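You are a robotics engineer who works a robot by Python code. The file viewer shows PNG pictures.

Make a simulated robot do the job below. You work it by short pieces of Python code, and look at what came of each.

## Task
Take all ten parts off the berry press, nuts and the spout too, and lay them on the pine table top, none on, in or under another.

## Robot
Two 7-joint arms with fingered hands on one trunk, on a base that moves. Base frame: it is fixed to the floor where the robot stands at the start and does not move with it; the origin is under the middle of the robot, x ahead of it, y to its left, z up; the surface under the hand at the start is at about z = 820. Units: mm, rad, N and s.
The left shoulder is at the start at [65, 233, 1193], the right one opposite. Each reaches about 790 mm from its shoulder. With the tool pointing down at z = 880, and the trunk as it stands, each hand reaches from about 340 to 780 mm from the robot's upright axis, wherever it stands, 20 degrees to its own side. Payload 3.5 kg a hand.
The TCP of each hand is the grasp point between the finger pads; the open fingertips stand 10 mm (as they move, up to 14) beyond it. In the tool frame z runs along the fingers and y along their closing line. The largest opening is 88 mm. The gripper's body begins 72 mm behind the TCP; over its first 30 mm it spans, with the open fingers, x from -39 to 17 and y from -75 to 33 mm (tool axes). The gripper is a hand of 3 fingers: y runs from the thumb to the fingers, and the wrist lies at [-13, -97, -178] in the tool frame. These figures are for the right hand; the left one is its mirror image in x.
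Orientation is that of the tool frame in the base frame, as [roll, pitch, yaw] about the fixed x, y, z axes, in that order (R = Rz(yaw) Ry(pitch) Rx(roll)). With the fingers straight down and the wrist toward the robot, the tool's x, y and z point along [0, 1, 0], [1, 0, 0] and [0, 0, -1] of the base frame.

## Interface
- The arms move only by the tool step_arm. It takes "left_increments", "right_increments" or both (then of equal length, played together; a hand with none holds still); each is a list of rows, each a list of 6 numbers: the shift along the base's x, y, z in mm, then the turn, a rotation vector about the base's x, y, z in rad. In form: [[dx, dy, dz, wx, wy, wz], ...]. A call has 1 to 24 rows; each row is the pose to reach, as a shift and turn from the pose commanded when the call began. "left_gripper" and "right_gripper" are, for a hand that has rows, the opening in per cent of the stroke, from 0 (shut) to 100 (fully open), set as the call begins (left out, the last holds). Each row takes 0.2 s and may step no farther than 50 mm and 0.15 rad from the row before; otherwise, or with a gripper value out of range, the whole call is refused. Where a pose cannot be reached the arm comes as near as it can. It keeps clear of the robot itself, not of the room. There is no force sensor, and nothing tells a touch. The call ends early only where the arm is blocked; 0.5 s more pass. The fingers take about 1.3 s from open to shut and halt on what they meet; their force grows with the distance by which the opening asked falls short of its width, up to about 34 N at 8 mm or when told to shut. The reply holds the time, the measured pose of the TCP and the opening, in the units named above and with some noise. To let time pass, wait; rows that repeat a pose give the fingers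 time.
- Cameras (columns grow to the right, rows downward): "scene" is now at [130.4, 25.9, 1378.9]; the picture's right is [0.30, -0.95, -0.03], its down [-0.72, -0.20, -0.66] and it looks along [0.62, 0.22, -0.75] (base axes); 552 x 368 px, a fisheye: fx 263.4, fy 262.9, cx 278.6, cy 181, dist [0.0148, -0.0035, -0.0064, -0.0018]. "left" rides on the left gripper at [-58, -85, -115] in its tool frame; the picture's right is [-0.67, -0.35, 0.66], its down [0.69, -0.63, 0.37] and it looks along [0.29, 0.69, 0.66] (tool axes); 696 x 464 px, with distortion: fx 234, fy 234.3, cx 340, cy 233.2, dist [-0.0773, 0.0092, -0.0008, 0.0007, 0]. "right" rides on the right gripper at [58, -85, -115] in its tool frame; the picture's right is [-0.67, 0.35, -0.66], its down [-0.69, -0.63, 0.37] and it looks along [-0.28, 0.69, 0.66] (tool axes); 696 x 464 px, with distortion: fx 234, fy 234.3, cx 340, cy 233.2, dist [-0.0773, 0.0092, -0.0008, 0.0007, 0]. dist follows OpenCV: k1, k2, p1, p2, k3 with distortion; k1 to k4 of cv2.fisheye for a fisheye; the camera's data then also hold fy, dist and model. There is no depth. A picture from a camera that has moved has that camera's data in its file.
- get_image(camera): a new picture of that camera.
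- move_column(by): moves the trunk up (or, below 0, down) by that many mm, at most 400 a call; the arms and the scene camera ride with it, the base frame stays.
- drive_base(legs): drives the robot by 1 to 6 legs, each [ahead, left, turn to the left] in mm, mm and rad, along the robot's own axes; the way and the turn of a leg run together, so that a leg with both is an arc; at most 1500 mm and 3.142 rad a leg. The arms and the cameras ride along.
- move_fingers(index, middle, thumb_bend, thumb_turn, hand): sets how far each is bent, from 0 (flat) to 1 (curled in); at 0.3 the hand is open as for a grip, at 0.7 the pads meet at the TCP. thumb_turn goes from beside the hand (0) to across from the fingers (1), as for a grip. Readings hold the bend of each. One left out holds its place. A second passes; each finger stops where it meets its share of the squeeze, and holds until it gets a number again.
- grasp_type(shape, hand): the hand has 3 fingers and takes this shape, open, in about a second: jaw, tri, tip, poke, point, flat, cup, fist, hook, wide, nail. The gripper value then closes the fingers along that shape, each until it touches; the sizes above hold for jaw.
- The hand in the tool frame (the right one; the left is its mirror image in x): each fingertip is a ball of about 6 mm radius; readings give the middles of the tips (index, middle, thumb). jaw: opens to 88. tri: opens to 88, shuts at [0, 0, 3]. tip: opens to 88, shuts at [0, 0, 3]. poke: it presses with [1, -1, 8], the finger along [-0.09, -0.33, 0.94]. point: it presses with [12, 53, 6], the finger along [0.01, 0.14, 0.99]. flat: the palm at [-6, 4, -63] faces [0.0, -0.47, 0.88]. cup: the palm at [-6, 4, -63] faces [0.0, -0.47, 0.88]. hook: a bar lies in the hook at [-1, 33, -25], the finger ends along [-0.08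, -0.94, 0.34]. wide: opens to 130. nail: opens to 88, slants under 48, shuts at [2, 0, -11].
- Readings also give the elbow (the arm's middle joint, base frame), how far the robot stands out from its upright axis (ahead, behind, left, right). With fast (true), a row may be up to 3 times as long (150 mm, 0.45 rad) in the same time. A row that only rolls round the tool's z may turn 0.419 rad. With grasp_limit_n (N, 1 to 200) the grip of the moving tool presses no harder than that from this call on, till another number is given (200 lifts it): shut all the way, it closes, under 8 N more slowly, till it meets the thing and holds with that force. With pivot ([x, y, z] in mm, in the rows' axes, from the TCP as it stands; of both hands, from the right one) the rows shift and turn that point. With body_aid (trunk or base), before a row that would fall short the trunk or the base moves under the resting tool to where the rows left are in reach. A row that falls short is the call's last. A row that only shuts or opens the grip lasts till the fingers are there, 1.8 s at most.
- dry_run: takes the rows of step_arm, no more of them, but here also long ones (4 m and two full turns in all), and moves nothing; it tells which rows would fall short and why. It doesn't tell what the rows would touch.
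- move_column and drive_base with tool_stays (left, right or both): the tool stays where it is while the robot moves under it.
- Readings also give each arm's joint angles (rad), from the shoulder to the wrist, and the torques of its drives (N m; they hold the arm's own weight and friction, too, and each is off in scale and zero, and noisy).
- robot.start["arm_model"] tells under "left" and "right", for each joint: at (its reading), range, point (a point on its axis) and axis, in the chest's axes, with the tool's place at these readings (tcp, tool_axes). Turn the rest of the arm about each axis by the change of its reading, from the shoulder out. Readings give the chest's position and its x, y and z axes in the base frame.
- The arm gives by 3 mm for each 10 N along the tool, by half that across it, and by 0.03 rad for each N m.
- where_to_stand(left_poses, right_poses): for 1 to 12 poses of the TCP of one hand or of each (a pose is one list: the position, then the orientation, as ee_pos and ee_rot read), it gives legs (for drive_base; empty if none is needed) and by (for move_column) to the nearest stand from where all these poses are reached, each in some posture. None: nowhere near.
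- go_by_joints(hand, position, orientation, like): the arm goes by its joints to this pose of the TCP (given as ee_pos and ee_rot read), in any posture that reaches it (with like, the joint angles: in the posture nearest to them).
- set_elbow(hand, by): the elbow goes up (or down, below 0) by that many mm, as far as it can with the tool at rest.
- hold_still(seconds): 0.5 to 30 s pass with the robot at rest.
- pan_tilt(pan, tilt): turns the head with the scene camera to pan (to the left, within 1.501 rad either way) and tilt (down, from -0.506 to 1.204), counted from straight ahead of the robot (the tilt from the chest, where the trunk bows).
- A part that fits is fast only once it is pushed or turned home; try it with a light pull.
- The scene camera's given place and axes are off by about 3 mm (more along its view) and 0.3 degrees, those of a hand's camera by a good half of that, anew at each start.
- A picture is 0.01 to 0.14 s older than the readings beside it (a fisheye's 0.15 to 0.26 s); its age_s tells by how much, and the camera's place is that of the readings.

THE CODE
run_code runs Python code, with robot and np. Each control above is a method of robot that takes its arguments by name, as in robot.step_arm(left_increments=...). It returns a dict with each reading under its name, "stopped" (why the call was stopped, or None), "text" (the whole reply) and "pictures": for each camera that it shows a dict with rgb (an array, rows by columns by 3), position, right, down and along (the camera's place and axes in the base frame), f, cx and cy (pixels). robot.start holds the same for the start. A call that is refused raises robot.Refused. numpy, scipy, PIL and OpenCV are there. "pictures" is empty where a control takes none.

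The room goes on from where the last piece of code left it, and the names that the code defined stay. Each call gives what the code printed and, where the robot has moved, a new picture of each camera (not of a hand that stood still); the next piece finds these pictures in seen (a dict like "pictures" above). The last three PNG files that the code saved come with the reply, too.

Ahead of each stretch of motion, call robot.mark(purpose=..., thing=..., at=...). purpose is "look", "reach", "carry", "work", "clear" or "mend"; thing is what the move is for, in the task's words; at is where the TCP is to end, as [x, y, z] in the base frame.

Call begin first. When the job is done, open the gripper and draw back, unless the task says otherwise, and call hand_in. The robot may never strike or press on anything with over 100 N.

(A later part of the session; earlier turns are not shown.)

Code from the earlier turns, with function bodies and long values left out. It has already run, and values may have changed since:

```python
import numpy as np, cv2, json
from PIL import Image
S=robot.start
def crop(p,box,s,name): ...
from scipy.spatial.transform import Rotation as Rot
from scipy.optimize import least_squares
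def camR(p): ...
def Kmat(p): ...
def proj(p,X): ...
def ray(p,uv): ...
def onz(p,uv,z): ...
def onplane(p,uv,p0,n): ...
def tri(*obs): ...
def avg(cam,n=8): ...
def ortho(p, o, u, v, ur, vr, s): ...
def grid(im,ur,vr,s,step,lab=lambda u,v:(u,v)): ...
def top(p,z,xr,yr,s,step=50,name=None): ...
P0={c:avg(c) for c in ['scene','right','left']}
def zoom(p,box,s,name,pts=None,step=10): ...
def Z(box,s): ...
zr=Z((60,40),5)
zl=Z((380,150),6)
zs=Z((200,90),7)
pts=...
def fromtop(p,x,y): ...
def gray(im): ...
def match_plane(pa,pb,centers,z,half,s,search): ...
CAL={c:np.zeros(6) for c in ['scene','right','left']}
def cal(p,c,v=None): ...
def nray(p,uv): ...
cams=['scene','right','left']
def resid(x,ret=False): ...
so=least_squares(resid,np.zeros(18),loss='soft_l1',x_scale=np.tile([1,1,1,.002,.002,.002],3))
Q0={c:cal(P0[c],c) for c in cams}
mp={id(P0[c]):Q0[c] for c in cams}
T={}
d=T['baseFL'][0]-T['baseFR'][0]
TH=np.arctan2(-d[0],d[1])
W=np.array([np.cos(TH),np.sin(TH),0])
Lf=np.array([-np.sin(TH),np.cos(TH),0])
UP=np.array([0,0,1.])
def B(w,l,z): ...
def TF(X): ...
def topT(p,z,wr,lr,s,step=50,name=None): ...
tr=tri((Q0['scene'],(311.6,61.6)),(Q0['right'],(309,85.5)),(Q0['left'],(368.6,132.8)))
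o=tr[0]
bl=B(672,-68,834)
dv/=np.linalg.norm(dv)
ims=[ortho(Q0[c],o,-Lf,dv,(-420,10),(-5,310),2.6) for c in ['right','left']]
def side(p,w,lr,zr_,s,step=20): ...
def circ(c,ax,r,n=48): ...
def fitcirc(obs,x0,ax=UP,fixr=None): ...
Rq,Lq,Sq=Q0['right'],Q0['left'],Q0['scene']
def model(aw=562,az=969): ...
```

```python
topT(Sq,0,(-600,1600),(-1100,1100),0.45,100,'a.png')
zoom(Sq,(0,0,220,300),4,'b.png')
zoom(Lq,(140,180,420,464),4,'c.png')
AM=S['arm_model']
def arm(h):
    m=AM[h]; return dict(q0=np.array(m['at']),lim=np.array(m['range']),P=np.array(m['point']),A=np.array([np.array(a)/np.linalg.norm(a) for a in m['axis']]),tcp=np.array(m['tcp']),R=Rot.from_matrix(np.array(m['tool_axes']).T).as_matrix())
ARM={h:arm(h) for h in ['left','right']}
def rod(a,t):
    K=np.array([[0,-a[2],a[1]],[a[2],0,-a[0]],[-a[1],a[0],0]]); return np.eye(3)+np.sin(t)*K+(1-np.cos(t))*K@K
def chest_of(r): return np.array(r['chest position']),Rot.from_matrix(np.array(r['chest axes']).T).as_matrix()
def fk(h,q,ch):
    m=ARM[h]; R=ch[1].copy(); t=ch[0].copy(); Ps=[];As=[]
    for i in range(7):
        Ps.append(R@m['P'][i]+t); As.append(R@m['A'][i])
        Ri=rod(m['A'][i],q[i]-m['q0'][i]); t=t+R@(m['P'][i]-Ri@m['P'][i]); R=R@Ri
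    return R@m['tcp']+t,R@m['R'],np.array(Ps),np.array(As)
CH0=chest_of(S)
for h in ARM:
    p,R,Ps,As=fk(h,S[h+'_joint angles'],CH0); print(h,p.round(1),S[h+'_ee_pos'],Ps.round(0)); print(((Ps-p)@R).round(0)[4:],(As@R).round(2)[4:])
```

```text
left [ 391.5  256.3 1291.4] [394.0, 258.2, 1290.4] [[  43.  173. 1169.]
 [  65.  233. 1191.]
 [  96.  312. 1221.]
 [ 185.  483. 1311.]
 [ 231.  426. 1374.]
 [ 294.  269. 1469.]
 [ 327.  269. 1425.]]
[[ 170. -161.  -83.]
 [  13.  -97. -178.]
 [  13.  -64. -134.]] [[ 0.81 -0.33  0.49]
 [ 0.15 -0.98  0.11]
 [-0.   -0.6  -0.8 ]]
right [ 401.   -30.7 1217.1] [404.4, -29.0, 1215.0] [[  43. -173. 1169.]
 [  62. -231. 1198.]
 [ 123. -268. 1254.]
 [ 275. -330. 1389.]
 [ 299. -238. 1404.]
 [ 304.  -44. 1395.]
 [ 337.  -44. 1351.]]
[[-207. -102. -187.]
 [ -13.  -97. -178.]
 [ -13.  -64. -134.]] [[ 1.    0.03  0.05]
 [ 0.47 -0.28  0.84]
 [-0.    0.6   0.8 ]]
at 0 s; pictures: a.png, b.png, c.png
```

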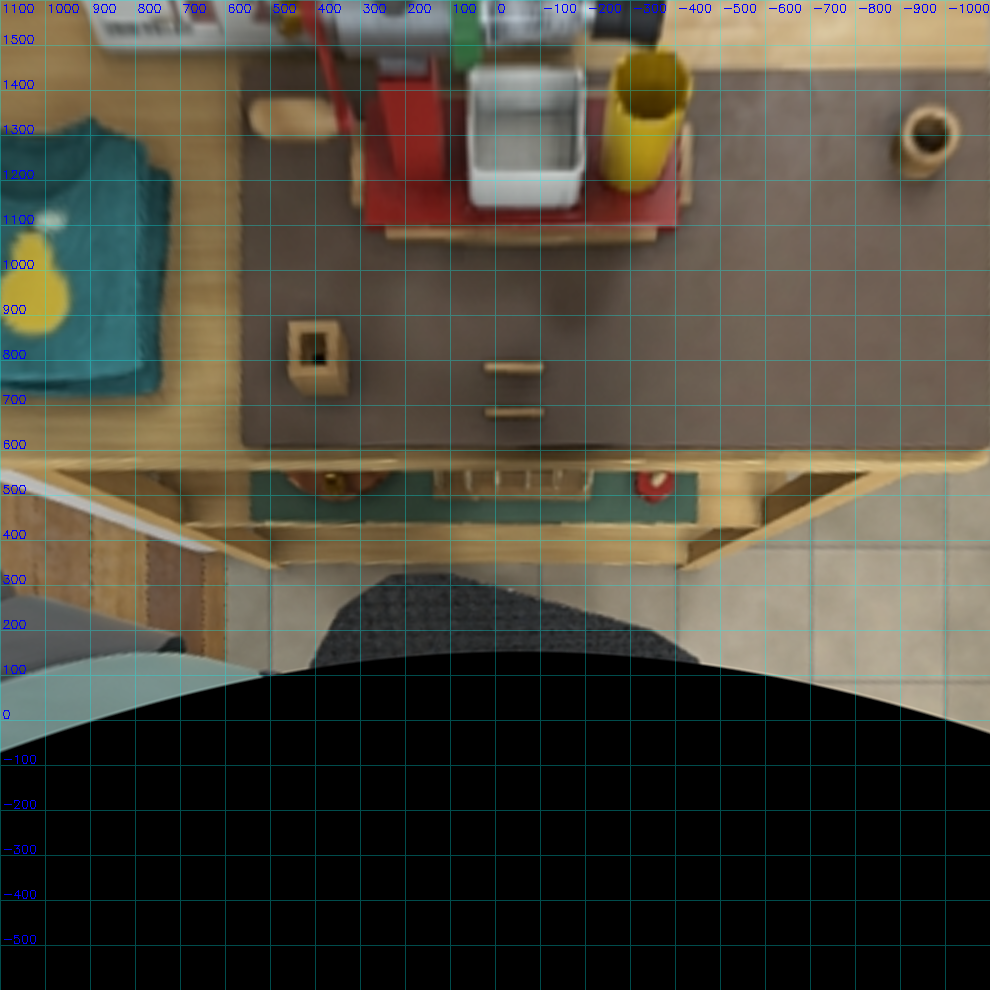

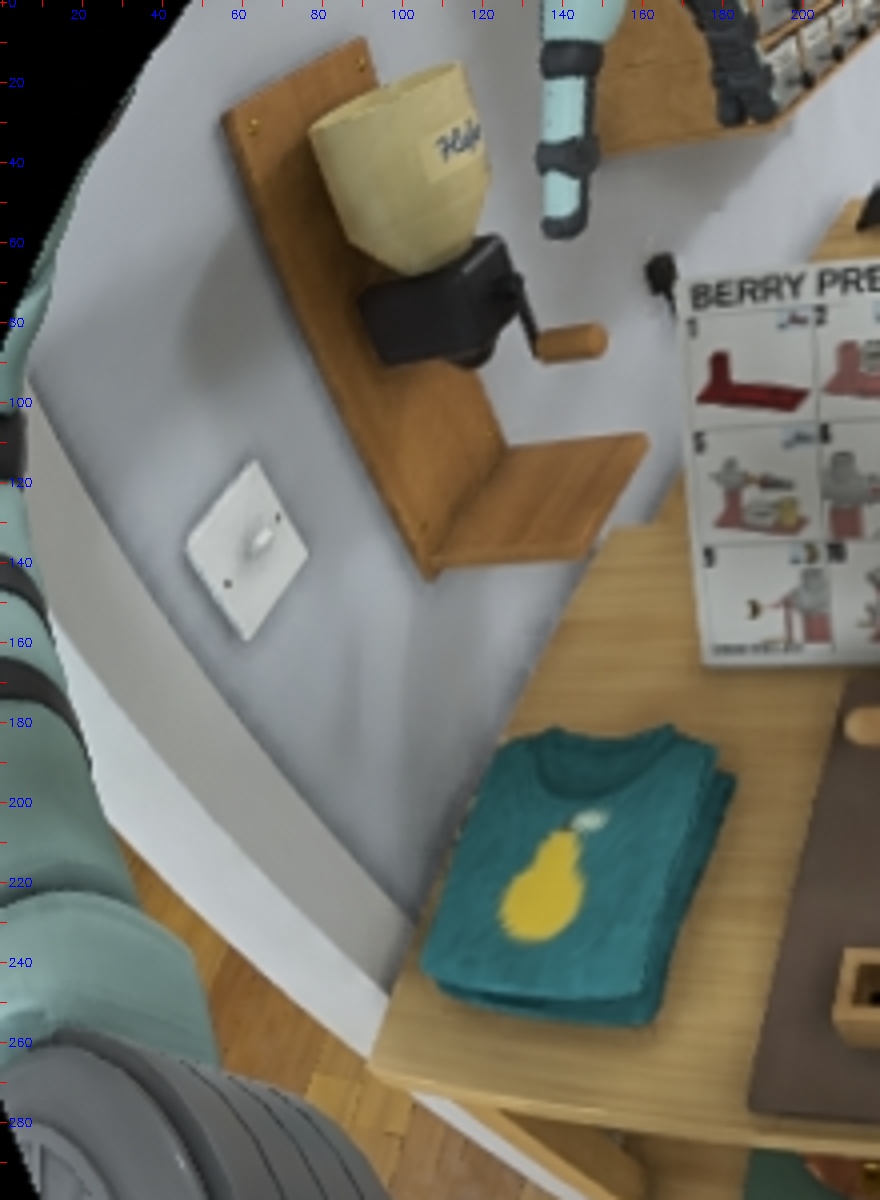

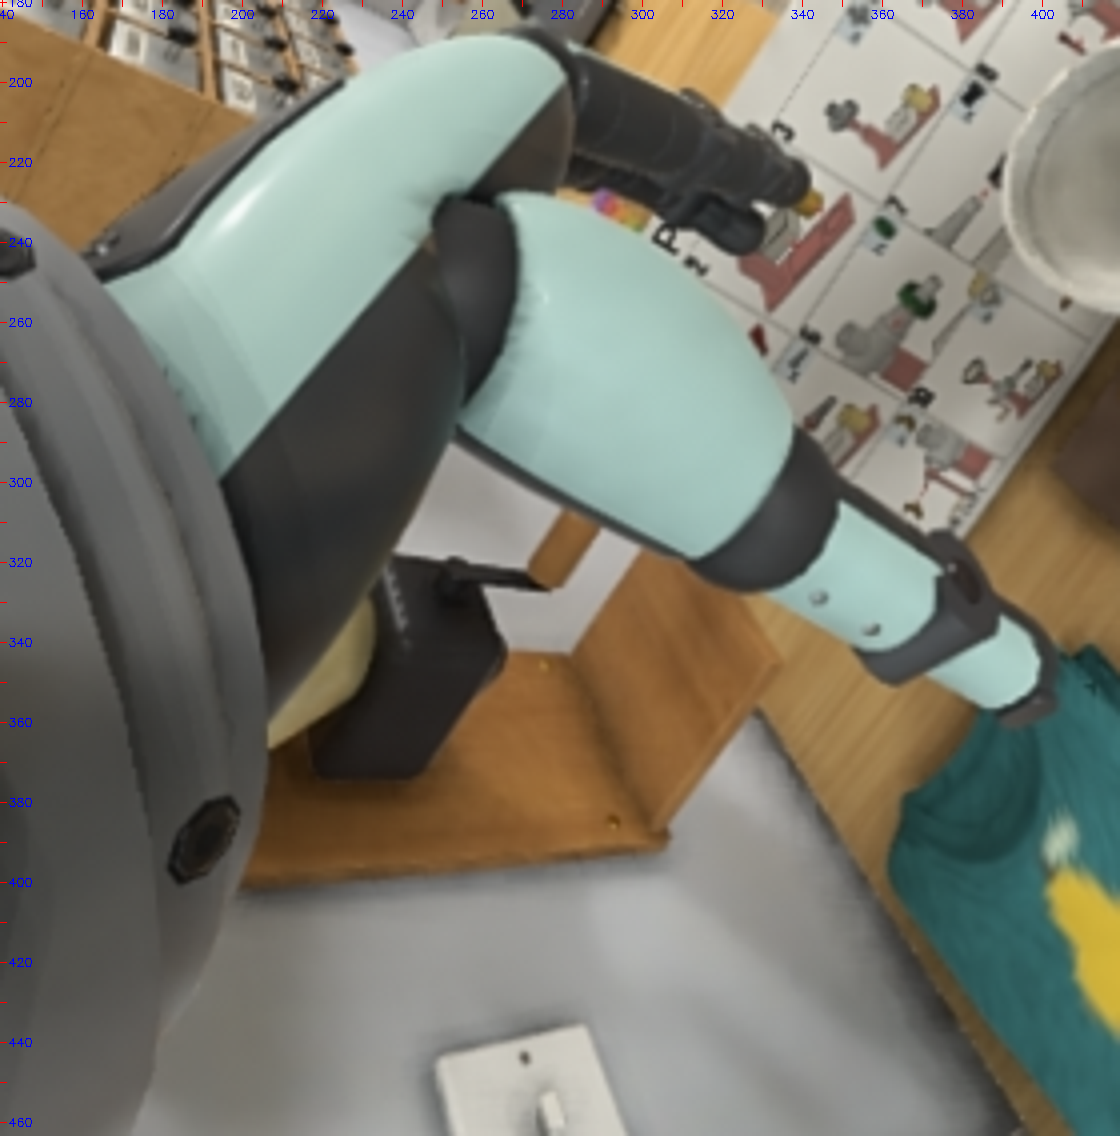

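```python
za=Z((0,0),4); zb=Z((140,180),4)
for k,a,b in [('switch screw',(278,518),(524,1057)),('switch top far',(255,460),(437,1058)),('switch bot far',(308,553),(585,1025)),('shelf near tip',(585,548),(779,660)),('board bottom near',(430,578),(668,845)),('screw',(424,526),(613,822)),('screw2',(489,434),(543,665)),('handle root',(538,345),(545,580))]:
    X,e=tri((Sq,za(*a)),(Lq,zb(*b))); print(k,TF(X),e)
for l in [500,520]:
  print(l,[TF(onplane(Sq,za(*a),B(0,l,0),Lf)) for a in [(30,375),(415,920),(50,610),(388,995),(222,115),(362,38)]])
print(TF(onplane(Sq,za(607,340),B(655,0,0),W)),TF(onplane(Sq,za(490,160),B(655,0,0),W)))
print('elbow',TF(S['left_elbow']),TF(S['right_elbow']))
```

```text
switch screw [ 541.5  518.7 1100.9] [0.2, 0.3]
switch top far [ 550.1  521.  1140. ] [0.0, 0.1]
switch bot far [ 547.1  516.3 1066.9] [0.0, 0.0]
shelf near tip [639.7 373.2 979.3] [0.4, 0.5]
board bottom near [633.6 515.4 967.2] [0.1, 0.2]
screw [ 649.6  511.7 1003.4] [0.3, 0.5]
screw2 [780.4 524.6 995.4] [0.2, 0.3]
handle root [ 698.   387.4 1107.8] [0.2, 0.3]
500 [array([ 424.6,  500. , 1288. ]), array([425.1, 500. , 834.8]), array([ 366. ,  500. , 1191.2]), array([365.8, 500. , 832.6]), array([ 615.8,  500. , 1340.2]), array([ 763. ,  500. , 1339.6])]
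520 [array([ 435.9,  520. , 1284.5]), array([436.5, 520. , 813.7]), array([ 375. ,  520. , 1183.9]), array([374.8, 520. , 811.4]), array([ 634.7,  520. , 1338.7]), array([ 787.5,  520. , 1338.1])]
[ 655.   308.7 1124.9] [ 655.   348.8 1250.7]
elbow [ 309.3  416.2 1312.3] [ 178.6 -392.  1397.2]
at 0 s; pictures: none, as the robot has not moved
```

```python
AW,AZ,TZ=560.,971.,833.
def RT(y,z):
    z=np.array(z,float); z/=np.linalg.norm(z); y=np.array(y,float); y-=z*(y@z); y/=np.linalg.norm(y)
    return np.c_[np.cross(y,z),y,z]
def rv(ax,deg): return Rot.from_rotvec(np.array(ax)/np.linalg.norm(ax)*np.radians(deg)).as_matrix()
def pose(p,R): return list(map(float,p))+list(map(float,Rot.from_matrix(R).as_euler('xyz')))
RD=RT(W,-UP)
Rw=RT(W,-Lf)
for angs in [(0,45,90,135,180),(-20,45,90,160),(0,45,90,120)]:
    r=robot.where_to_stand(left_poses=[pose(B(AW,131,AZ),rv(Lf,a)@Rw) for a in angs]); print(angs,r)
for angs in [(-45,0,45),(-60,-30,0,30,50)]:
    r=robot.where_to_stand(right_poses=[pose(B(AW,10,AZ),rv(-Lf,a)@RD) for a in angs]); print(angs,r)
r=robot.where_to_stand(right_poses=[pose(B(800,-250,860),RD)]); print(r)
p0=np.array(S['right_ee_pos']); 
print(robot.dry_run(right_increments=[list(B(AW,10,AZ)-p0)+[0,0,TH]]))
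```

```text
solution.py:74: UserWarning: Gimbal lock detected. Setting third angle to zero since it is not possible to uniquely determine all angles.
(0, 45, 90, 135, 180) {'stopped': None, 'text': 'legs: []\nby: -200.0', 'legs': [], 'by': -200.0, 'pictures': {}}
(-20, 45, 90, 160) {'stopped': None, 'text': 'legs: []\nby: -200.0', 'legs': [], 'by': -200.0, 'pictures': {}}
(0, 45, 90, 120) {'stopped': None, 'text': 'legs: []\nby: -100.0', 'legs': [], 'by': -100.0, 'pictures': {}}
(-45, 0, 45) {'stopped': None, 'text': 'legs: [[0.0, 75.0, 0.0], [0.0, 0.0, 0.524]]\nby: -100.0', 'legs': [[0.0, 75.0, 0.0], [0.0, 0.0, 0.524]], 'by': -100.0, 'pictures': {}}
(-60, -30, 0, 30, 50) {'stopped': None, 'text': 'legs: [[0.0, 0.0, 1.047]]\nby: 0.0', 'legs': [[0.0, 0.0, 1.047]], 'by': 0.0, 'pictures': {}}
{'stopped': None, 'text': 'legs: [[75.0, 0.0, 0.0], [0.0, 0.0, 0.262]]\nby: -200.0', 'legs': [[75.0, 0.0, 0.0], [0.0, 0.0, 0.262]], 'by': -200.0, 'pictures': {}}
{'stopped': None, 'text': 'every row is in reach\nright fingertips at the last pose, as now bent (base frame): [[581.0, 176.0, 972.0], [586.0, 163.0, 971.0], [487.0, 145.0, 973.0]]', 'every row is in reach': '', 'right fingertips at the last pose, as now bent (base frame)': [[581.0, 176.0, 972.0], [586.0, 163.0, 971.0], [487.0, 145.0, 973.0]], 'pictures': {}}
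at 0 s; pictures: scene
```

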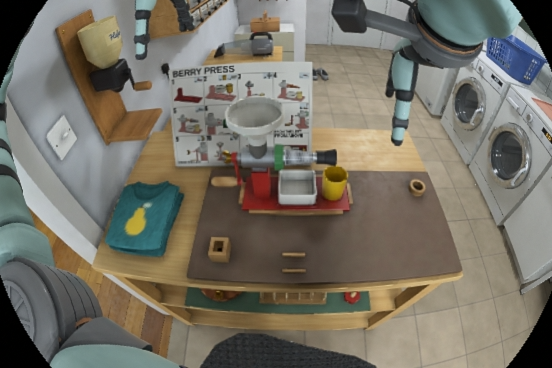

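```python
def jac(h,q,ch):
    p,R,Ps,As=fk(h,q,ch); return p,R,Ps,np.vstack([np.cross(As,p-Ps).T/300,As.T])
def ik(h,q,p,R,ch,it=40,avoid=0.0):
    q=np.array(q,float); lim=ARM[h]['lim']; mid=lim.mean(1); hw=(lim[:,1]-lim[:,0])/2
    for k in range(it):
        pc,Rc,Ps,J=jac(h,q,ch); e=np.r_[(p-pc)/300,Rot.from_matrix(R@Rc.T).as_rotvec()]
        if np.linalg.norm(e)<1e-4 and k>0: break
        Ji=J.T@np.linalg.inv(J@J.T+1e-4*np.eye(6)); dq=Ji@e
        if k==0 and avoid: dq+=(np.eye(7)-Ji@J)@(-avoid*((q-mid)/hw)**7)
        n=np.abs(dq).max(); q=np.clip(q+dq*min(1,0.3/max(n,1e-9)),lim[:,0],lim[:,1])
    return q,np.linalg.norm(e)
def margin(h,q): lim=ARM[h]['lim']; return np.minimum(q-lim[:,0],lim[:,1]-q)
def sols(h,p,R,ch,n=60,seed=0):
    rng=np.random.default_rng(seed); lim=ARM[h]['lim']; out=[]
    for i in range(n):
        q,e=ik(h,rng.uniform(lim[:,0],lim[:,1]),p,R,ch,60)
        if e<1e-3: out.append(q)
    return out
def chest(dz=0,yaw=0,dw=0,dl=0):
    Rz=rv(UP,np.degrees(yaw)); return Rz@CH0[0]+B(dw,dl,dz),Rz@CH0[1]
def follow(h,q,path,ch,avoid=0.1):
    Q=[];E=[]
    for p,R in path:
        q,e=ik(h,q,p,R,ch,avoid=avoid); Q.append(q);E.append(e)
    return np.array(Q),np.array(E)
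def report(h,path,ch,n=60,top=8):
    res=[]
    for q in sols(h,*path[0],ch,n):
        Q,E=follow(h,q,path,ch)
        if E.max()>1e-3: continue
        el=np.array([TF(fk(h,x,ch)[2][3]) for x in Q]); m=min(margin(h,x).min() for x in Q)
        res.append((m,Q,el))
    res.sort(key=lambda r:-r[0])
    for m,Q,el in res[:top]: print(round(m,2),Q[0].round(2),Q[-1].round(2),'elbow',el[0].round(),el[len(el)//2].round(),el[-1].round(),'maxstep',np.abs(np.diff(Q,axis=0)).max().round(2))
    return res
for dz in [-100,-200]:
  for a0,a1 in [(0,180),(-20,160)]:
    print(dz,a0,a1); report('left',[(B(AW,131,AZ),rv(Lf,a)@Rw) for a in np.linspace(a0,a1,19)],chest(dz))
```

```text
-100 0 180
0.4 [ 0.14  0.99  0.03  1.93 -1.29  0.46 -2.59] [ 1.09  1.1  -0.97  0.93 -1.12  2.46 -1.1 ] elbow [218. 448. 904.] [ 301.  456. 1055.] [ 378.  366. 1025.] maxstep 0.29
0.08 [ 0.34  0.28  0.53  1.94 -2.16  1.38 -2.76] [ 0.89  0.84 -0.21  0.92 -1.88  2.78 -1.05] elbow [228. 279. 796.] [318. 369. 905.] [372. 336. 958.] maxstep 0.21
0.05 [ 0.37  0.23  0.58  1.95 -2.22  1.45 -2.8 ] [ 0.89  0.83 -0.18  0.92 -1.93  2.81 -1.06] elbow [232. 263. 795.] [320. 361. 900.] [372. 334. 956.] maxstep 0.21
0.04 [ 0.16  1.19 -0.13  1.93 -0.69  0.27 -2.97] [ 1.25  1.15 -1.34  0.94 -0.9   2.45 -1.23] elbow [227. 472. 953.] [ 302.  453. 1110.] [ 384.  364. 1056.] maxstep 0.23
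0.0 [ 0.44  0.14  0.67  1.95 -2.34  1.6  -2.89] [ 0.88  0.81 -0.14  0.92 -2.01  2.86 -1.09] elbow [240. 232. 795.] [323. 346. 892.] [372. 331. 953.] maxstep 0.2
0.0 [ 0.5   0.06  0.76  1.95 -2.46  1.73 -2.98] [ 0.88  0.81 -0.14  0.92 -2.01  2.86 -1.09] elbow [248. 206. 798.] [325. 336. 888.] [372. 331. 953.] maxstep 0.2
0.0 [ 0.49  0.07  0.75  1.95 -2.45  1.72 -2.97] [ 0.88  0.81 -0.14  0.92 -2.01  2.86 -1.09] elbow [247. 208. 798.] [325. 337. 888.] [372. 331. 953.] maxstep 0.2
0.0 [ 0.46  0.11  0.7   1.95 -2.38  1.65 -2.92] [ 0.88  0.81 -0.14  0.92 -2.01  2.86 -1.09] elbow [243. 222. 796.] [324. 343. 890.] [372. 331. 953.] maxstep 0.2
-100 -20 160
-200 0 180
0.45 [ 0.24  1.22  0.09  2.01 -1.41  0.44 -2.17] [ 1.18  1.17 -0.84  1.01 -1.03  2.41 -0.82] elbow [243. 472. 871.] [310. 450. 988.] [378. 374. 961.] maxstep 0.22
0.24 [ 0.43  0.59  0.44  2.02 -2.09  1.24 -2.35] [ 1.01  0.93 -0.19  1.   -1.61  2.61 -0.68] elbow [272. 347. 747.] [345. 396. 884.] [384. 343. 900.] maxstep 0.18
0.13 [ 0.51  0.44  0.55  2.03 -2.26  1.47 -2.47] [ 1.    0.85 -0.04  1.   -1.81  2.73 -0.71] elbow [284. 300. 734.] [354. 372. 865.] [387. 330. 888.] maxstep 0.18
0.1 [ 0.53  0.39  0.58  2.03 -2.31  1.53 -2.51] [ 1.    0.84 -0.01  1.   -1.86  2.76 -0.72] elbow [288. 286. 732.] [356. 366. 861.] [388. 327. 886.] maxstep 0.18
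0.07 [ 0.56  0.35  0.61  2.03 -2.36  1.59 -2.55] [ 1.    0.83  0.01  1.   -1.91  2.79 -0.73] elbow [292. 274. 731.] [358. 361. 858.] [388. 324. 884.] maxstep 0.18
0.04 [ 0.24  1.51 -0.12  2.01 -0.32  0.16 -2.96] [ 1.35  1.24 -1.22  1.02 -0.84  2.4  -0.97] elbow [241. 491. 951.] [ 299.  450. 1037.] [378. 376. 995.] maxstep 0.31
0.0 [ 0.8   0.08  0.89  2.04 -2.8   2.09 -2.95] [ 1.    0.8   0.06  1.   -2.01  2.86 -0.77] elbow [320. 174. 749.] [368. 332. 845.] [389. 318. 880.] maxstep 0.19
0.0 [ 0.67  0.21  0.74  2.03 -2.56  1.84 -2.73] [ 1.    0.8   0.06  1.   -2.01  2.86 -0.77] elbow [305. 223. 734.] [364. 343. 849.] [389. 318. 880.] maxstep 0.18
-200 -20 160
0.21 [ 0.27  0.94  0.17  1.96 -1.29  0.52 -2.79] [ 1.21  1.23 -0.83  1.08 -1.15  2.33 -1.05] elbow [245. 432. 802.] [284. 467. 993.] [372. 384. 976.] maxstep 0.32
0.16 [ 0.46  0.41  0.52  1.97 -1.98  1.22 -2.85] [ 1.03  0.97 -0.18  1.07 -1.79  2.64 -0.99] elbow [270. 298. 723.] [334. 388. 849.] [383. 352. 910.] maxstep 0.24
0.09 [ 0.52  0.31  0.6   1.97 -2.09  1.36 -2.91] [ 1.02  0.93 -0.11  1.07 -1.9   2.71 -1.02] elbow [277. 268. 720.] [341. 370. 838.] [385. 345. 904.] maxstep 0.23
0.06 [ 0.54  0.27  0.64  1.97 -2.14  1.42 -2.94] [ 1.02  0.92 -0.08  1.07 -1.95  2.74 -1.03] elbow [281. 254. 720.] [344. 363. 834.] [386. 342. 901.] maxstep 0.22
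0.06 [ 0.25  1.07  0.09  1.96 -0.99  0.38 -2.94] [ 1.28  1.26 -0.98  1.09 -1.06  2.31 -1.09] elbow [244. 453. 831.] [ 278.  467. 1023.] [371. 386. 990.] maxstep 0.28
0.01 [ 0.58  0.22  0.69  1.98 -2.22  1.51 -2.99] [ 1.02  0.9  -0.05  1.07 -2.01  2.78 -1.05] elbow [286. 235. 721.] [347. 353. 829.] [386. 339. 899.] maxstep 0.22
0.01 [ 0.58  0.22  0.69  1.98 -2.22  1.51 -2.99] [ 1.02  0.9  -0.05  1.07 -2.01  2.78 -1.05] elbow [286. 235. 721.] [347. 353. 829.] [386. 339. 899.] maxstep 0.22
0.01 [ 0.58  0.22  0.69  1.98 -2.22  1.51 -2.99] [ 1.02  0.9  -0.05  1.07 -2.01  2.78 -1.05] elbow [286. 235. 721.] [347. 353. 829.] [386. 339. 899.] maxstep 0.22
at 0 s; pictures: none, as the robot has not moved
```

```python
zoom(Rq,(0,320,200,464),5,'a.png'); zoom(Lq,(560,290,696,464),5,'b.png'); zoom(Sq,(150,260,420,368),4,'c.png')
```

```text
at 0 s; pictures: a.png, b.png, c.png
```

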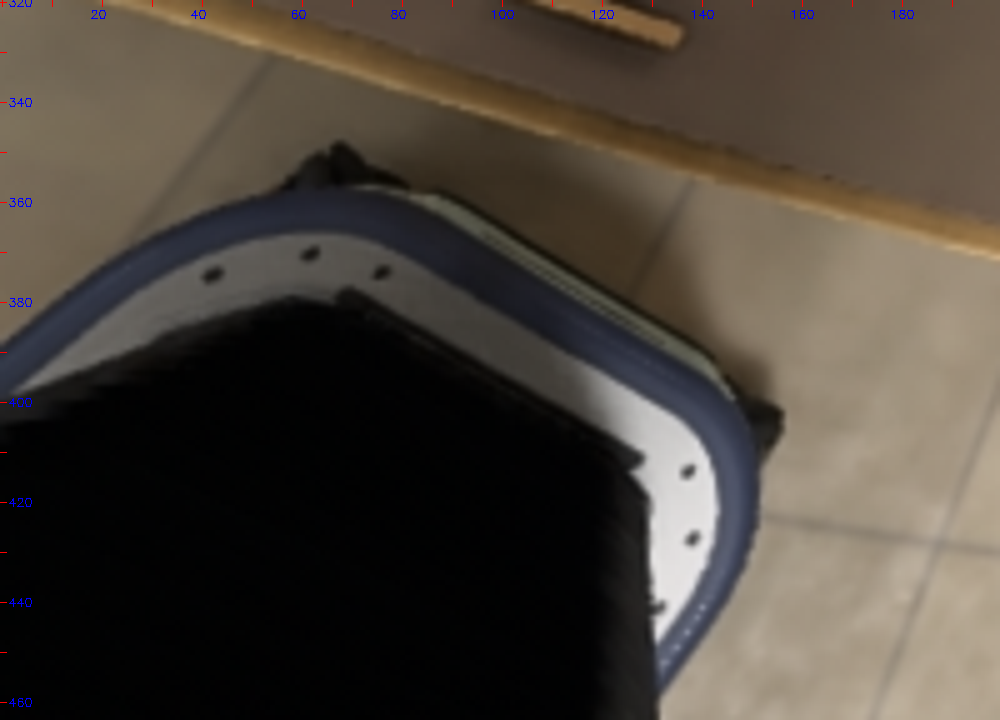

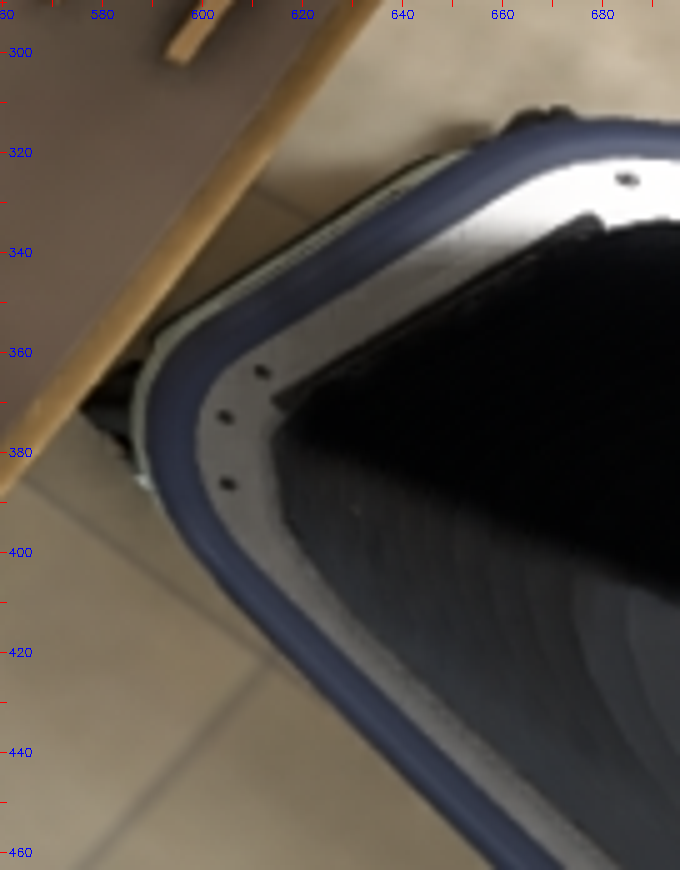

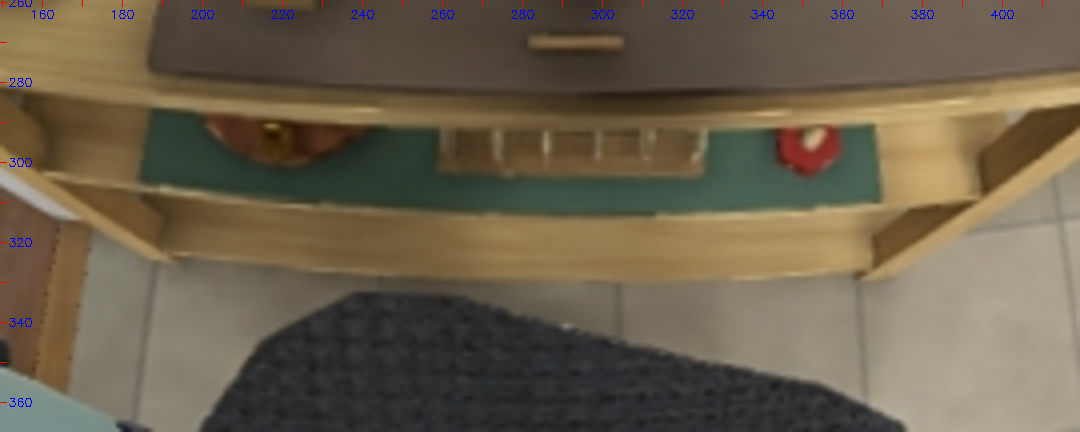

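```python
za=Z((0,320),5); zb=Z((560,290),5)
for k,a,b in [('screw',(310,254),(225,416)),('screwR',(688,471),(627,179)),('caster L',(338,143),(80,405)),('caster R',(780,415),(562,108)),('blue L',(340,188),(150,400))]:
    X,e=tri((Rq,za(*a)),(Lq,zb(*b))); print(k,X,TF(X),e)
def best(h,path,ch,n=25):
    b=None
    for q in sols(h,*path[0],ch,n):
        Q,E=follow(h,q,path,ch)
        if E.max()>1e-3: continue
        m=min(margin(h,x).min() for x in Q); el=np.array([TF(fk(h,x,ch)[2][3]) for x in Q])
        if el[:,2].min()<880: continue
        if b is None or m>b[0]: b=(round(m,2),Q[0].round(2),Q[-1].round(2),el[0].round(),el[len(el)//2].round(),el[-1].round())
    return b
def Rring(a,beta): return rv(-Lf,a)@rv(W,beta)@RD
print((Rring(0,45)[:,2]@Lf))
for st in [(-80,0,0,0),(-80,0.15,30,-30),(-80,0.27,50,-30)]:
    ch=chest(*st); print(st)
    print(' wing',best('left',[(B(AW,131,AZ),rv(Lf,a)@Rw) for a in np.linspace(0,180,13)],ch))
    for beta,a0,a1 in [(40,-60,60),(40,-45,75),(20,-45,75),(0,-30,60)]:
        print(' ring',beta,a0,a1,best('right',[(B(AW,10,AZ),Rring(a,beta)) for a in np.linspace(a0,a1,9)],ch))
```

```text
screw [188.5 130.  257.7] [216.4  74.8 257.7] [0.1, 0.1]
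screwR [ 189.1 -122.4  260.9] [ 149.5 -168.5  260.9] [0.1, 0.1]
caster L [221.  188.9  73.4] [263.5 122.9  73.4] [1.2, 1.1]
caster R [ 225.6 -164.6  158.8] [ 173.4 -218.9  158.8] [1.2, 1.6]
blue L [211.3 153.3 186.8] [244.6  91.2 186.8] [1.4, 1.2]
0.7071067811865475
(-80, 0, 0, 0)
 wing (np.float64(0.31), array([ 0.13,  0.94,  0.02,  1.9 , -1.26,  0.48, -2.69]), array([ 1.08,  1.07, -1.02,  0.9 , -1.13,  2.48, -1.17]), array([212., 441., 911.]), array([ 300.,  456., 1070.]), array([ 380.,  361., 1039.]))
 ring 40 -60 60 None
 ring 40 -45 75 None
 ring 20 -45 75 None
 ring 0 -30 60 None
(-80, 0.15, 30, -30)
 wing (np.float64(0.25), array([ 0.25,  0.91, -0.1 ,  1.88, -1.24,  0.56, -2.75]), array([ 1.21,  0.96, -1.16,  0.84, -1.19,  2.59, -1.28]), array([205., 424., 907.]), array([ 294.,  443., 1061.]), array([ 378.,  346., 1044.]))
 ring 40 -60 60 (np.float64(0.46), array([ 1.62,  0.18, -0.85,  0.6 ,  2.4 , -1.98,  1.81]), array([ 0.85,  0.4 , -0.92,  1.84, -0.52, -0.68,  1.91]), array([ 367., -242., 1088.]), array([ 343., -363., 1022.]), array([ 268., -362.,  892.]))
 ring 40 -45 75 (np.float64(0.21), array([ 1.81,  0.45, -1.5 ,  1.03,  2.59, -1.31,  1.53]), array([ 1.29,  0.55, -1.54,  1.73, -0.76, -1.25,  2.79]), array([ 365., -301., 1151.]), array([ 347., -374., 1158.]), array([ 334., -374., 1005.]))
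 ring 20 -45 75 (np.float64(0.5), array([ 1.73,  0.1 , -0.89,  0.56,  2.21, -2.05,  1.6 ]), array([ 1.22,  0.42, -1.44,  1.77, -0.46, -1.54,  2.41]), array([ 363., -209., 1113.]), array([ 357., -338., 1056.]), array([ 332., -341.,  975.]))
 ring 0 -30 60 (np.float64(0.46), array([ 1.75,  0.06, -0.9 ,  0.73,  1.93, -2.14,  1.57]), array([ 1.47,  0.29, -1.5 ,  1.77,  0.36, -2.1 ,  2.45]), array([ 360., -195., 1116.]), array([ 368., -283., 1082.]), array([ 360., -284., 1034.]))
(-80, 0.27, 50, -30)
 wing (np.float64(0.24), array([ 0.39,  0.86, -0.24,  1.86, -1.29,  0.56, -2.72]), array([ 1.3 ,  0.81, -1.25,  0.78, -1.2 ,  2.62, -1.32]), array([206., 424., 903.]), array([ 294.,  444., 1053.]), array([ 378.,  343., 1045.]))
 ring 40 -60 60 (np.float64(0.42), array([ 1.44,  0.47, -0.85,  1.1 ,  2.38, -1.9 ,  2.04]), array([ 0.78,  0.56, -0.94,  2.02, -0.48, -0.87,  1.99]), array([ 412., -300., 1059.]), array([ 380., -372., 1002.]), array([ 309., -381.,  896.]))
 ring 40 -45 75 (np.float64(0.19), array([ 1.79,  0.72, -1.53,  1.37,  2.48, -1.16,  1.65]), array([ 1.32,  0.7 , -1.65,  1.92, -0.61, -1.49,  2.82]), array([ 403., -336., 1165.]), array([ 388., -382., 1162.]), array([ 386., -375., 1028.]))
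 ring 20 -45 75 (np.float64(0.41), array([ 1.56,  0.4 , -0.92,  1.08,  2.26, -2.05,  1.89]), array([ 1.19,  0.55, -1.47,  1.94, -0.37, -1.74,  2.43]), array([ 417., -268., 1089.]), array([ 401., -343., 1043.]), array([ 380., -344.,  978.]))
 ring 0 -30 60 (np.float64(0.37), array([ 1.64,  0.32, -0.96,  1.14,  2.08, -2.23,  1.88]), array([ 1.45,  0.4 , -1.53,  1.94,  0.54, -2.39,  2.63]), array([ 417., -238., 1103.]), array([ 416., -288., 1084.]), array([ 410., -279., 1037.]))
at 0 s; pictures: none, as the robot has not moved
```

```python
import time
TM=np.array([W,Lf,UP])
def sbox(lo,hi):
    lo=np.array(lo,float);hi=np.array(hi,float)
    def f(P):
        d=np.maximum(lo-P,P-hi); return np.linalg.norm(np.maximum(d,0),axis=1)+np.minimum(d.max(1),0)
    return f
def scone(a,b,r0,r1=None):
    a=np.array(a,float);b=np.array(b,float); r1=r0 if r1 is None else r1; Ln=np.linalg.norm(b-a); u=(b-a)/Ln; c=Ln/np.hypot(Ln,r1-r0)
    def f(P):
        t=(P-a)@u; rho=np.linalg.norm(P-a-np.outer(t,u),axis=1)
        dr=(rho-(r0+(r1-r0)*np.clip(t/Ln,0,1)))*c; da=np.maximum(-t,t-Ln)
        return np.hypot(np.maximum(dr,0),np.maximum(da,0))+np.minimum(np.maximum(dr,da),0)
    return f
def ssheet(P):
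    u=np.array([157.5,0,251.3]); Ln=np.linalg.norm(u); u/=Ln; n=np.array([u[2],0,-u[0]]); D=P-np.array([672,0,834])
    return sbox([0,-76,0],[Ln,342,60])(np.c_[D@u,P[:,1],D@n])
OBS={'table':sbox([313,-442,0],[857,497,833]),'shirt':sbox([365,277,833],[590,492,865]),'sheet':ssheet,'wall':sbox([372,503,0],[2000,700,2500]),
'grinder':sbox([633,350,960],[800,520,1345]),'ghandle':sbox([685,320,1090],[712,390,1125]),'base':sbox([497,-178,833],[625,118,849]),'column':sbox([539,35,833],[581,77,944]),
'sq':sbox([365,120,833],[410,163,870]),'strips':sbox([342,-52,833],[390,0,846]),'ringholder':scone([575,-368,833],[575,-368,856],23),
'hopper':lambda P:np.minimum(scone([560,56,1030],[560,56,1083],20,57)(P),scone([560,56,1083],[560,56,1097],57)(P)),
'body':lambda P:np.minimum(scone([560,19,971],[560,100,971],22)(P),scone([560,56,971],[560,56,1025],19)(P)),
'ring':scone([560,0,971],[560,19,971],28),'screen':scone([560,0,971],[560,-90,971],20,12),'spout':scone([560,-73,971],[560,-118,971],15,20),
'tray':sbox([520,-77,843],[600,11,888]),'cup':scone([560,-124,843],[560,-124,918],30),
'crank':lambda P:np.minimum.reduce([scone([560,107,971],[560,118,971],13)(P),sbox([551,107,885],[569,116,971])(P),scone([559,118,895],[559,182,895],11)(P)]),
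'wing':sbox([553,118,953],[567,139,989])}
def handsph(h,op=60):
    o=op/2+6; S_=[]
    for x in (5,-9):
        for t in np.linspace(0,1,5): S_.append([x,o*(1-t)+45*t+8*np.sin(np.pi*t),3-63*t,6.5+5*t])
    for t in np.linspace(0,1,5): S_.append([-3*t,-(o*(1-t)+40*t),2-70*t,7+10*t])
    S_+=[[-11,8,-92,27],[-11,-20,-92,28],[-11,-48,-95,28],[-13,-50,-118,40],[-13,-72,-145,48],[58,-88,-120,30],[25,-80,-135,20]]
    S_=np.array(S_,float)
    if h=='left': S_[:,0]*=-1
    return S_
def armsph(h,q,ch,op=60):
    p,R,Ps,As=fk(h,q,ch); H=handsph(h,op); C=[p+H[:,:3]@R.T]; r=[H[:,3]]
    t=np.linspace(0,1,6)[:,None]
    C+=[Ps[3]+(Ps[5]-Ps[3])*t,Ps[1]+(Ps[3]-Ps[1])*t]; r+=[np.linspace(65,52,6),np.full(6,68.)]
    return np.vstack(C),np.concatenate(r)
def clear(h,q,ch,op=60,skip=()):
    C,r=armsph(h,q,ch,op); P=C@TM.T; out=[]
    for k,f in OBS.items():
        if k in skip: continue
        d=f(P)-r; i=d.argmin(); out.append((round(float(d[i])),k,int(i)))
    return sorted(out)
def best(h,path,ch,op=60,skip=(),n=25,top=1):
    res=[]
    for q in sols(h,*path[0],ch,n):
        Q,E=follow(h,q,path,ch)
        if E.max()>1e-3: continue
        m=min(margin(h,x).min() for x in Q); el=np.array([TF(fk(h,x,ch)[2][3]) for x in Q])
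        c=min(clear(h,x,ch,op,skip)[0] for x in Q)
        res.append((min(m,0.5)*40+min(c[0],20),float(round(m,2)),c,Q[0].round(2),Q[-1].round(2),el[0].round(),el[-1].round()))
    res.sort(key=lambda r:-r[0]); return [r[1:] for r in res[:top]]
for st in [(0,TH,70,-50),(-80,TH,70,-50),(-150,TH,70,-50)]:
    ch=chest(*st); print(st)
    print(' wing',best('left',[(B(AW,131,AZ),rv(Lf,a)@Rw) for a in np.linspace(0,180,10)],ch,30,('wing','crank')))
    print(' ring',best('right',[(B(AW,10,AZ),Rring(a,35)) for a in np.linspace(-60,60,7)],ch,75,('ring','hopper','spout','body')))
    print(' back',best('right',[(B(770,l,880),RD) for l in (-130,-250,-380)],ch,90))
    print(' strip',best('left',[(B(w,248,845),RD) for w in (370,450,600)],ch,30))
    print(' hopper',best('left',[(B(560,56,z),RD) for z in (1095,1160)],ch,130,('hopper',)))
```

```text
(0, np.float64(0.2707480115595251), 70, -50)
 wing []
 ring [(0.49, (13, 'column', 0), array([ 1.32,  0.36, -0.86,  1.08,  2.22, -1.86,  1.94]), array([ 0.77,  0.5 , -1.17,  1.9 , -0.7 , -1.08,  2.24]), array([ 424., -298., 1094.]), array([ 324., -382.,  961.]))]
 back [(0.67, (37, 'sheet', 16), array([ 1.5 ,  0.37, -1.47,  0.71,  1.39, -0.97,  1.14]), array([ 1.33,  0.83, -1.38,  0.8 ,  1.63, -0.79,  0.56]), array([ 433., -282., 1130.]), array([ 398., -426., 1133.]))]
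 strip []
 hopper [(0.49, (78, 'body', 0), array([ 1.38,  0.84, -0.77,  2.02,  1.81, -2.27,  2.06]), array([ 1.55,  0.88, -0.77,  1.94,  2.  , -2.32,  2.07]), array([ 401.,  327., 1163.]), array([ 404.,  321., 1214.]))]
(-80, np.float64(0.2707480115595251), 70, -50)
 wing [(0.23, (-11, 'grinder', 27), array([ 0.3 ,  0.89, -0.17,  1.91, -1.24,  0.59, -2.77]), array([ 1.24,  0.92, -1.21,  0.94, -1.15,  2.53, -1.24]), array([202., 415., 905.]), array([ 380.,  353., 1046.]))]
 ring [(0.0, (13, 'column', 0), array([ 1.81,  0.55, -1.57,  1.12,  2.84, -1.48,  1.67]), array([ 1.65,  0.61, -1.86,  2.07,  0.04, -1.81,  3.  ]), array([ 433., -307., 1159.]), array([ 432., -343., 1108.]))]
 back [(0.82, (37, 'sheet', 16), array([ 1.5 ,  0.44, -1.15,  0.85,  1.31, -1.27,  1.16]), array([ 1.31,  0.89, -1.02,  0.92,  1.51, -1.11,  0.64]), array([ 435., -303., 1067.]), array([ 390., -443., 1064.]))]
 strip []
 hopper [(0.58, (78, 'body', 0), array([ 1.65,  0.93, -0.86,  1.92,  2.01, -2.22,  2.02]), array([ 1.82,  0.94, -0.87,  1.78,  2.16, -2.28,  1.99]), array([ 397.,  326., 1163.]), array([ 390.,  314., 1206.]))]
(-150, np.float64(0.2707480115595251), 70, -50)
 wing [(0.39, (-11, 'grinder', 27), array([ 0.4 ,  1.04, -0.15,  2.  , -1.29,  0.54, -2.49]), array([ 1.3 ,  0.99, -1.12,  1.03, -1.05,  2.47, -1.03]), array([220., 438., 877.]), array([ 376.,  365., 1003.]))]
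 ring [(0.02, (13, 'column', 0), array([ 1.84,  0.56, -1.39,  1.07,  2.84, -1.71,  1.85]), array([ 1.68,  0.72, -1.66,  2.17,  0.12, -1.69,  2.79]), array([ 430., -306., 1105.]), array([ 425., -368., 1060.]))]
 back [(0.83, (37, 'sheet', 16), array([ 1.55,  0.44, -0.96,  0.87,  1.32, -1.47,  1.15]), array([ 1.35,  0.88, -0.8 ,  0.94,  1.49, -1.36,  0.67]), array([ 437., -301., 1017.]), array([ 394., -440., 1009.]))]
 strip []
 hopper [(0.35, (78, 'body', 0), array([ 1.75,  0.87, -0.74,  1.76,  2.21, -2.47,  2.08]), array([ 1.93,  0.86, -0.78,  1.57,  2.32, -2.51,  2.03]), array([ 402.,  302., 1117.]), array([ 391.,  286., 1164.]))]
at 0 s; pictures: none, as the robot has not moved
```

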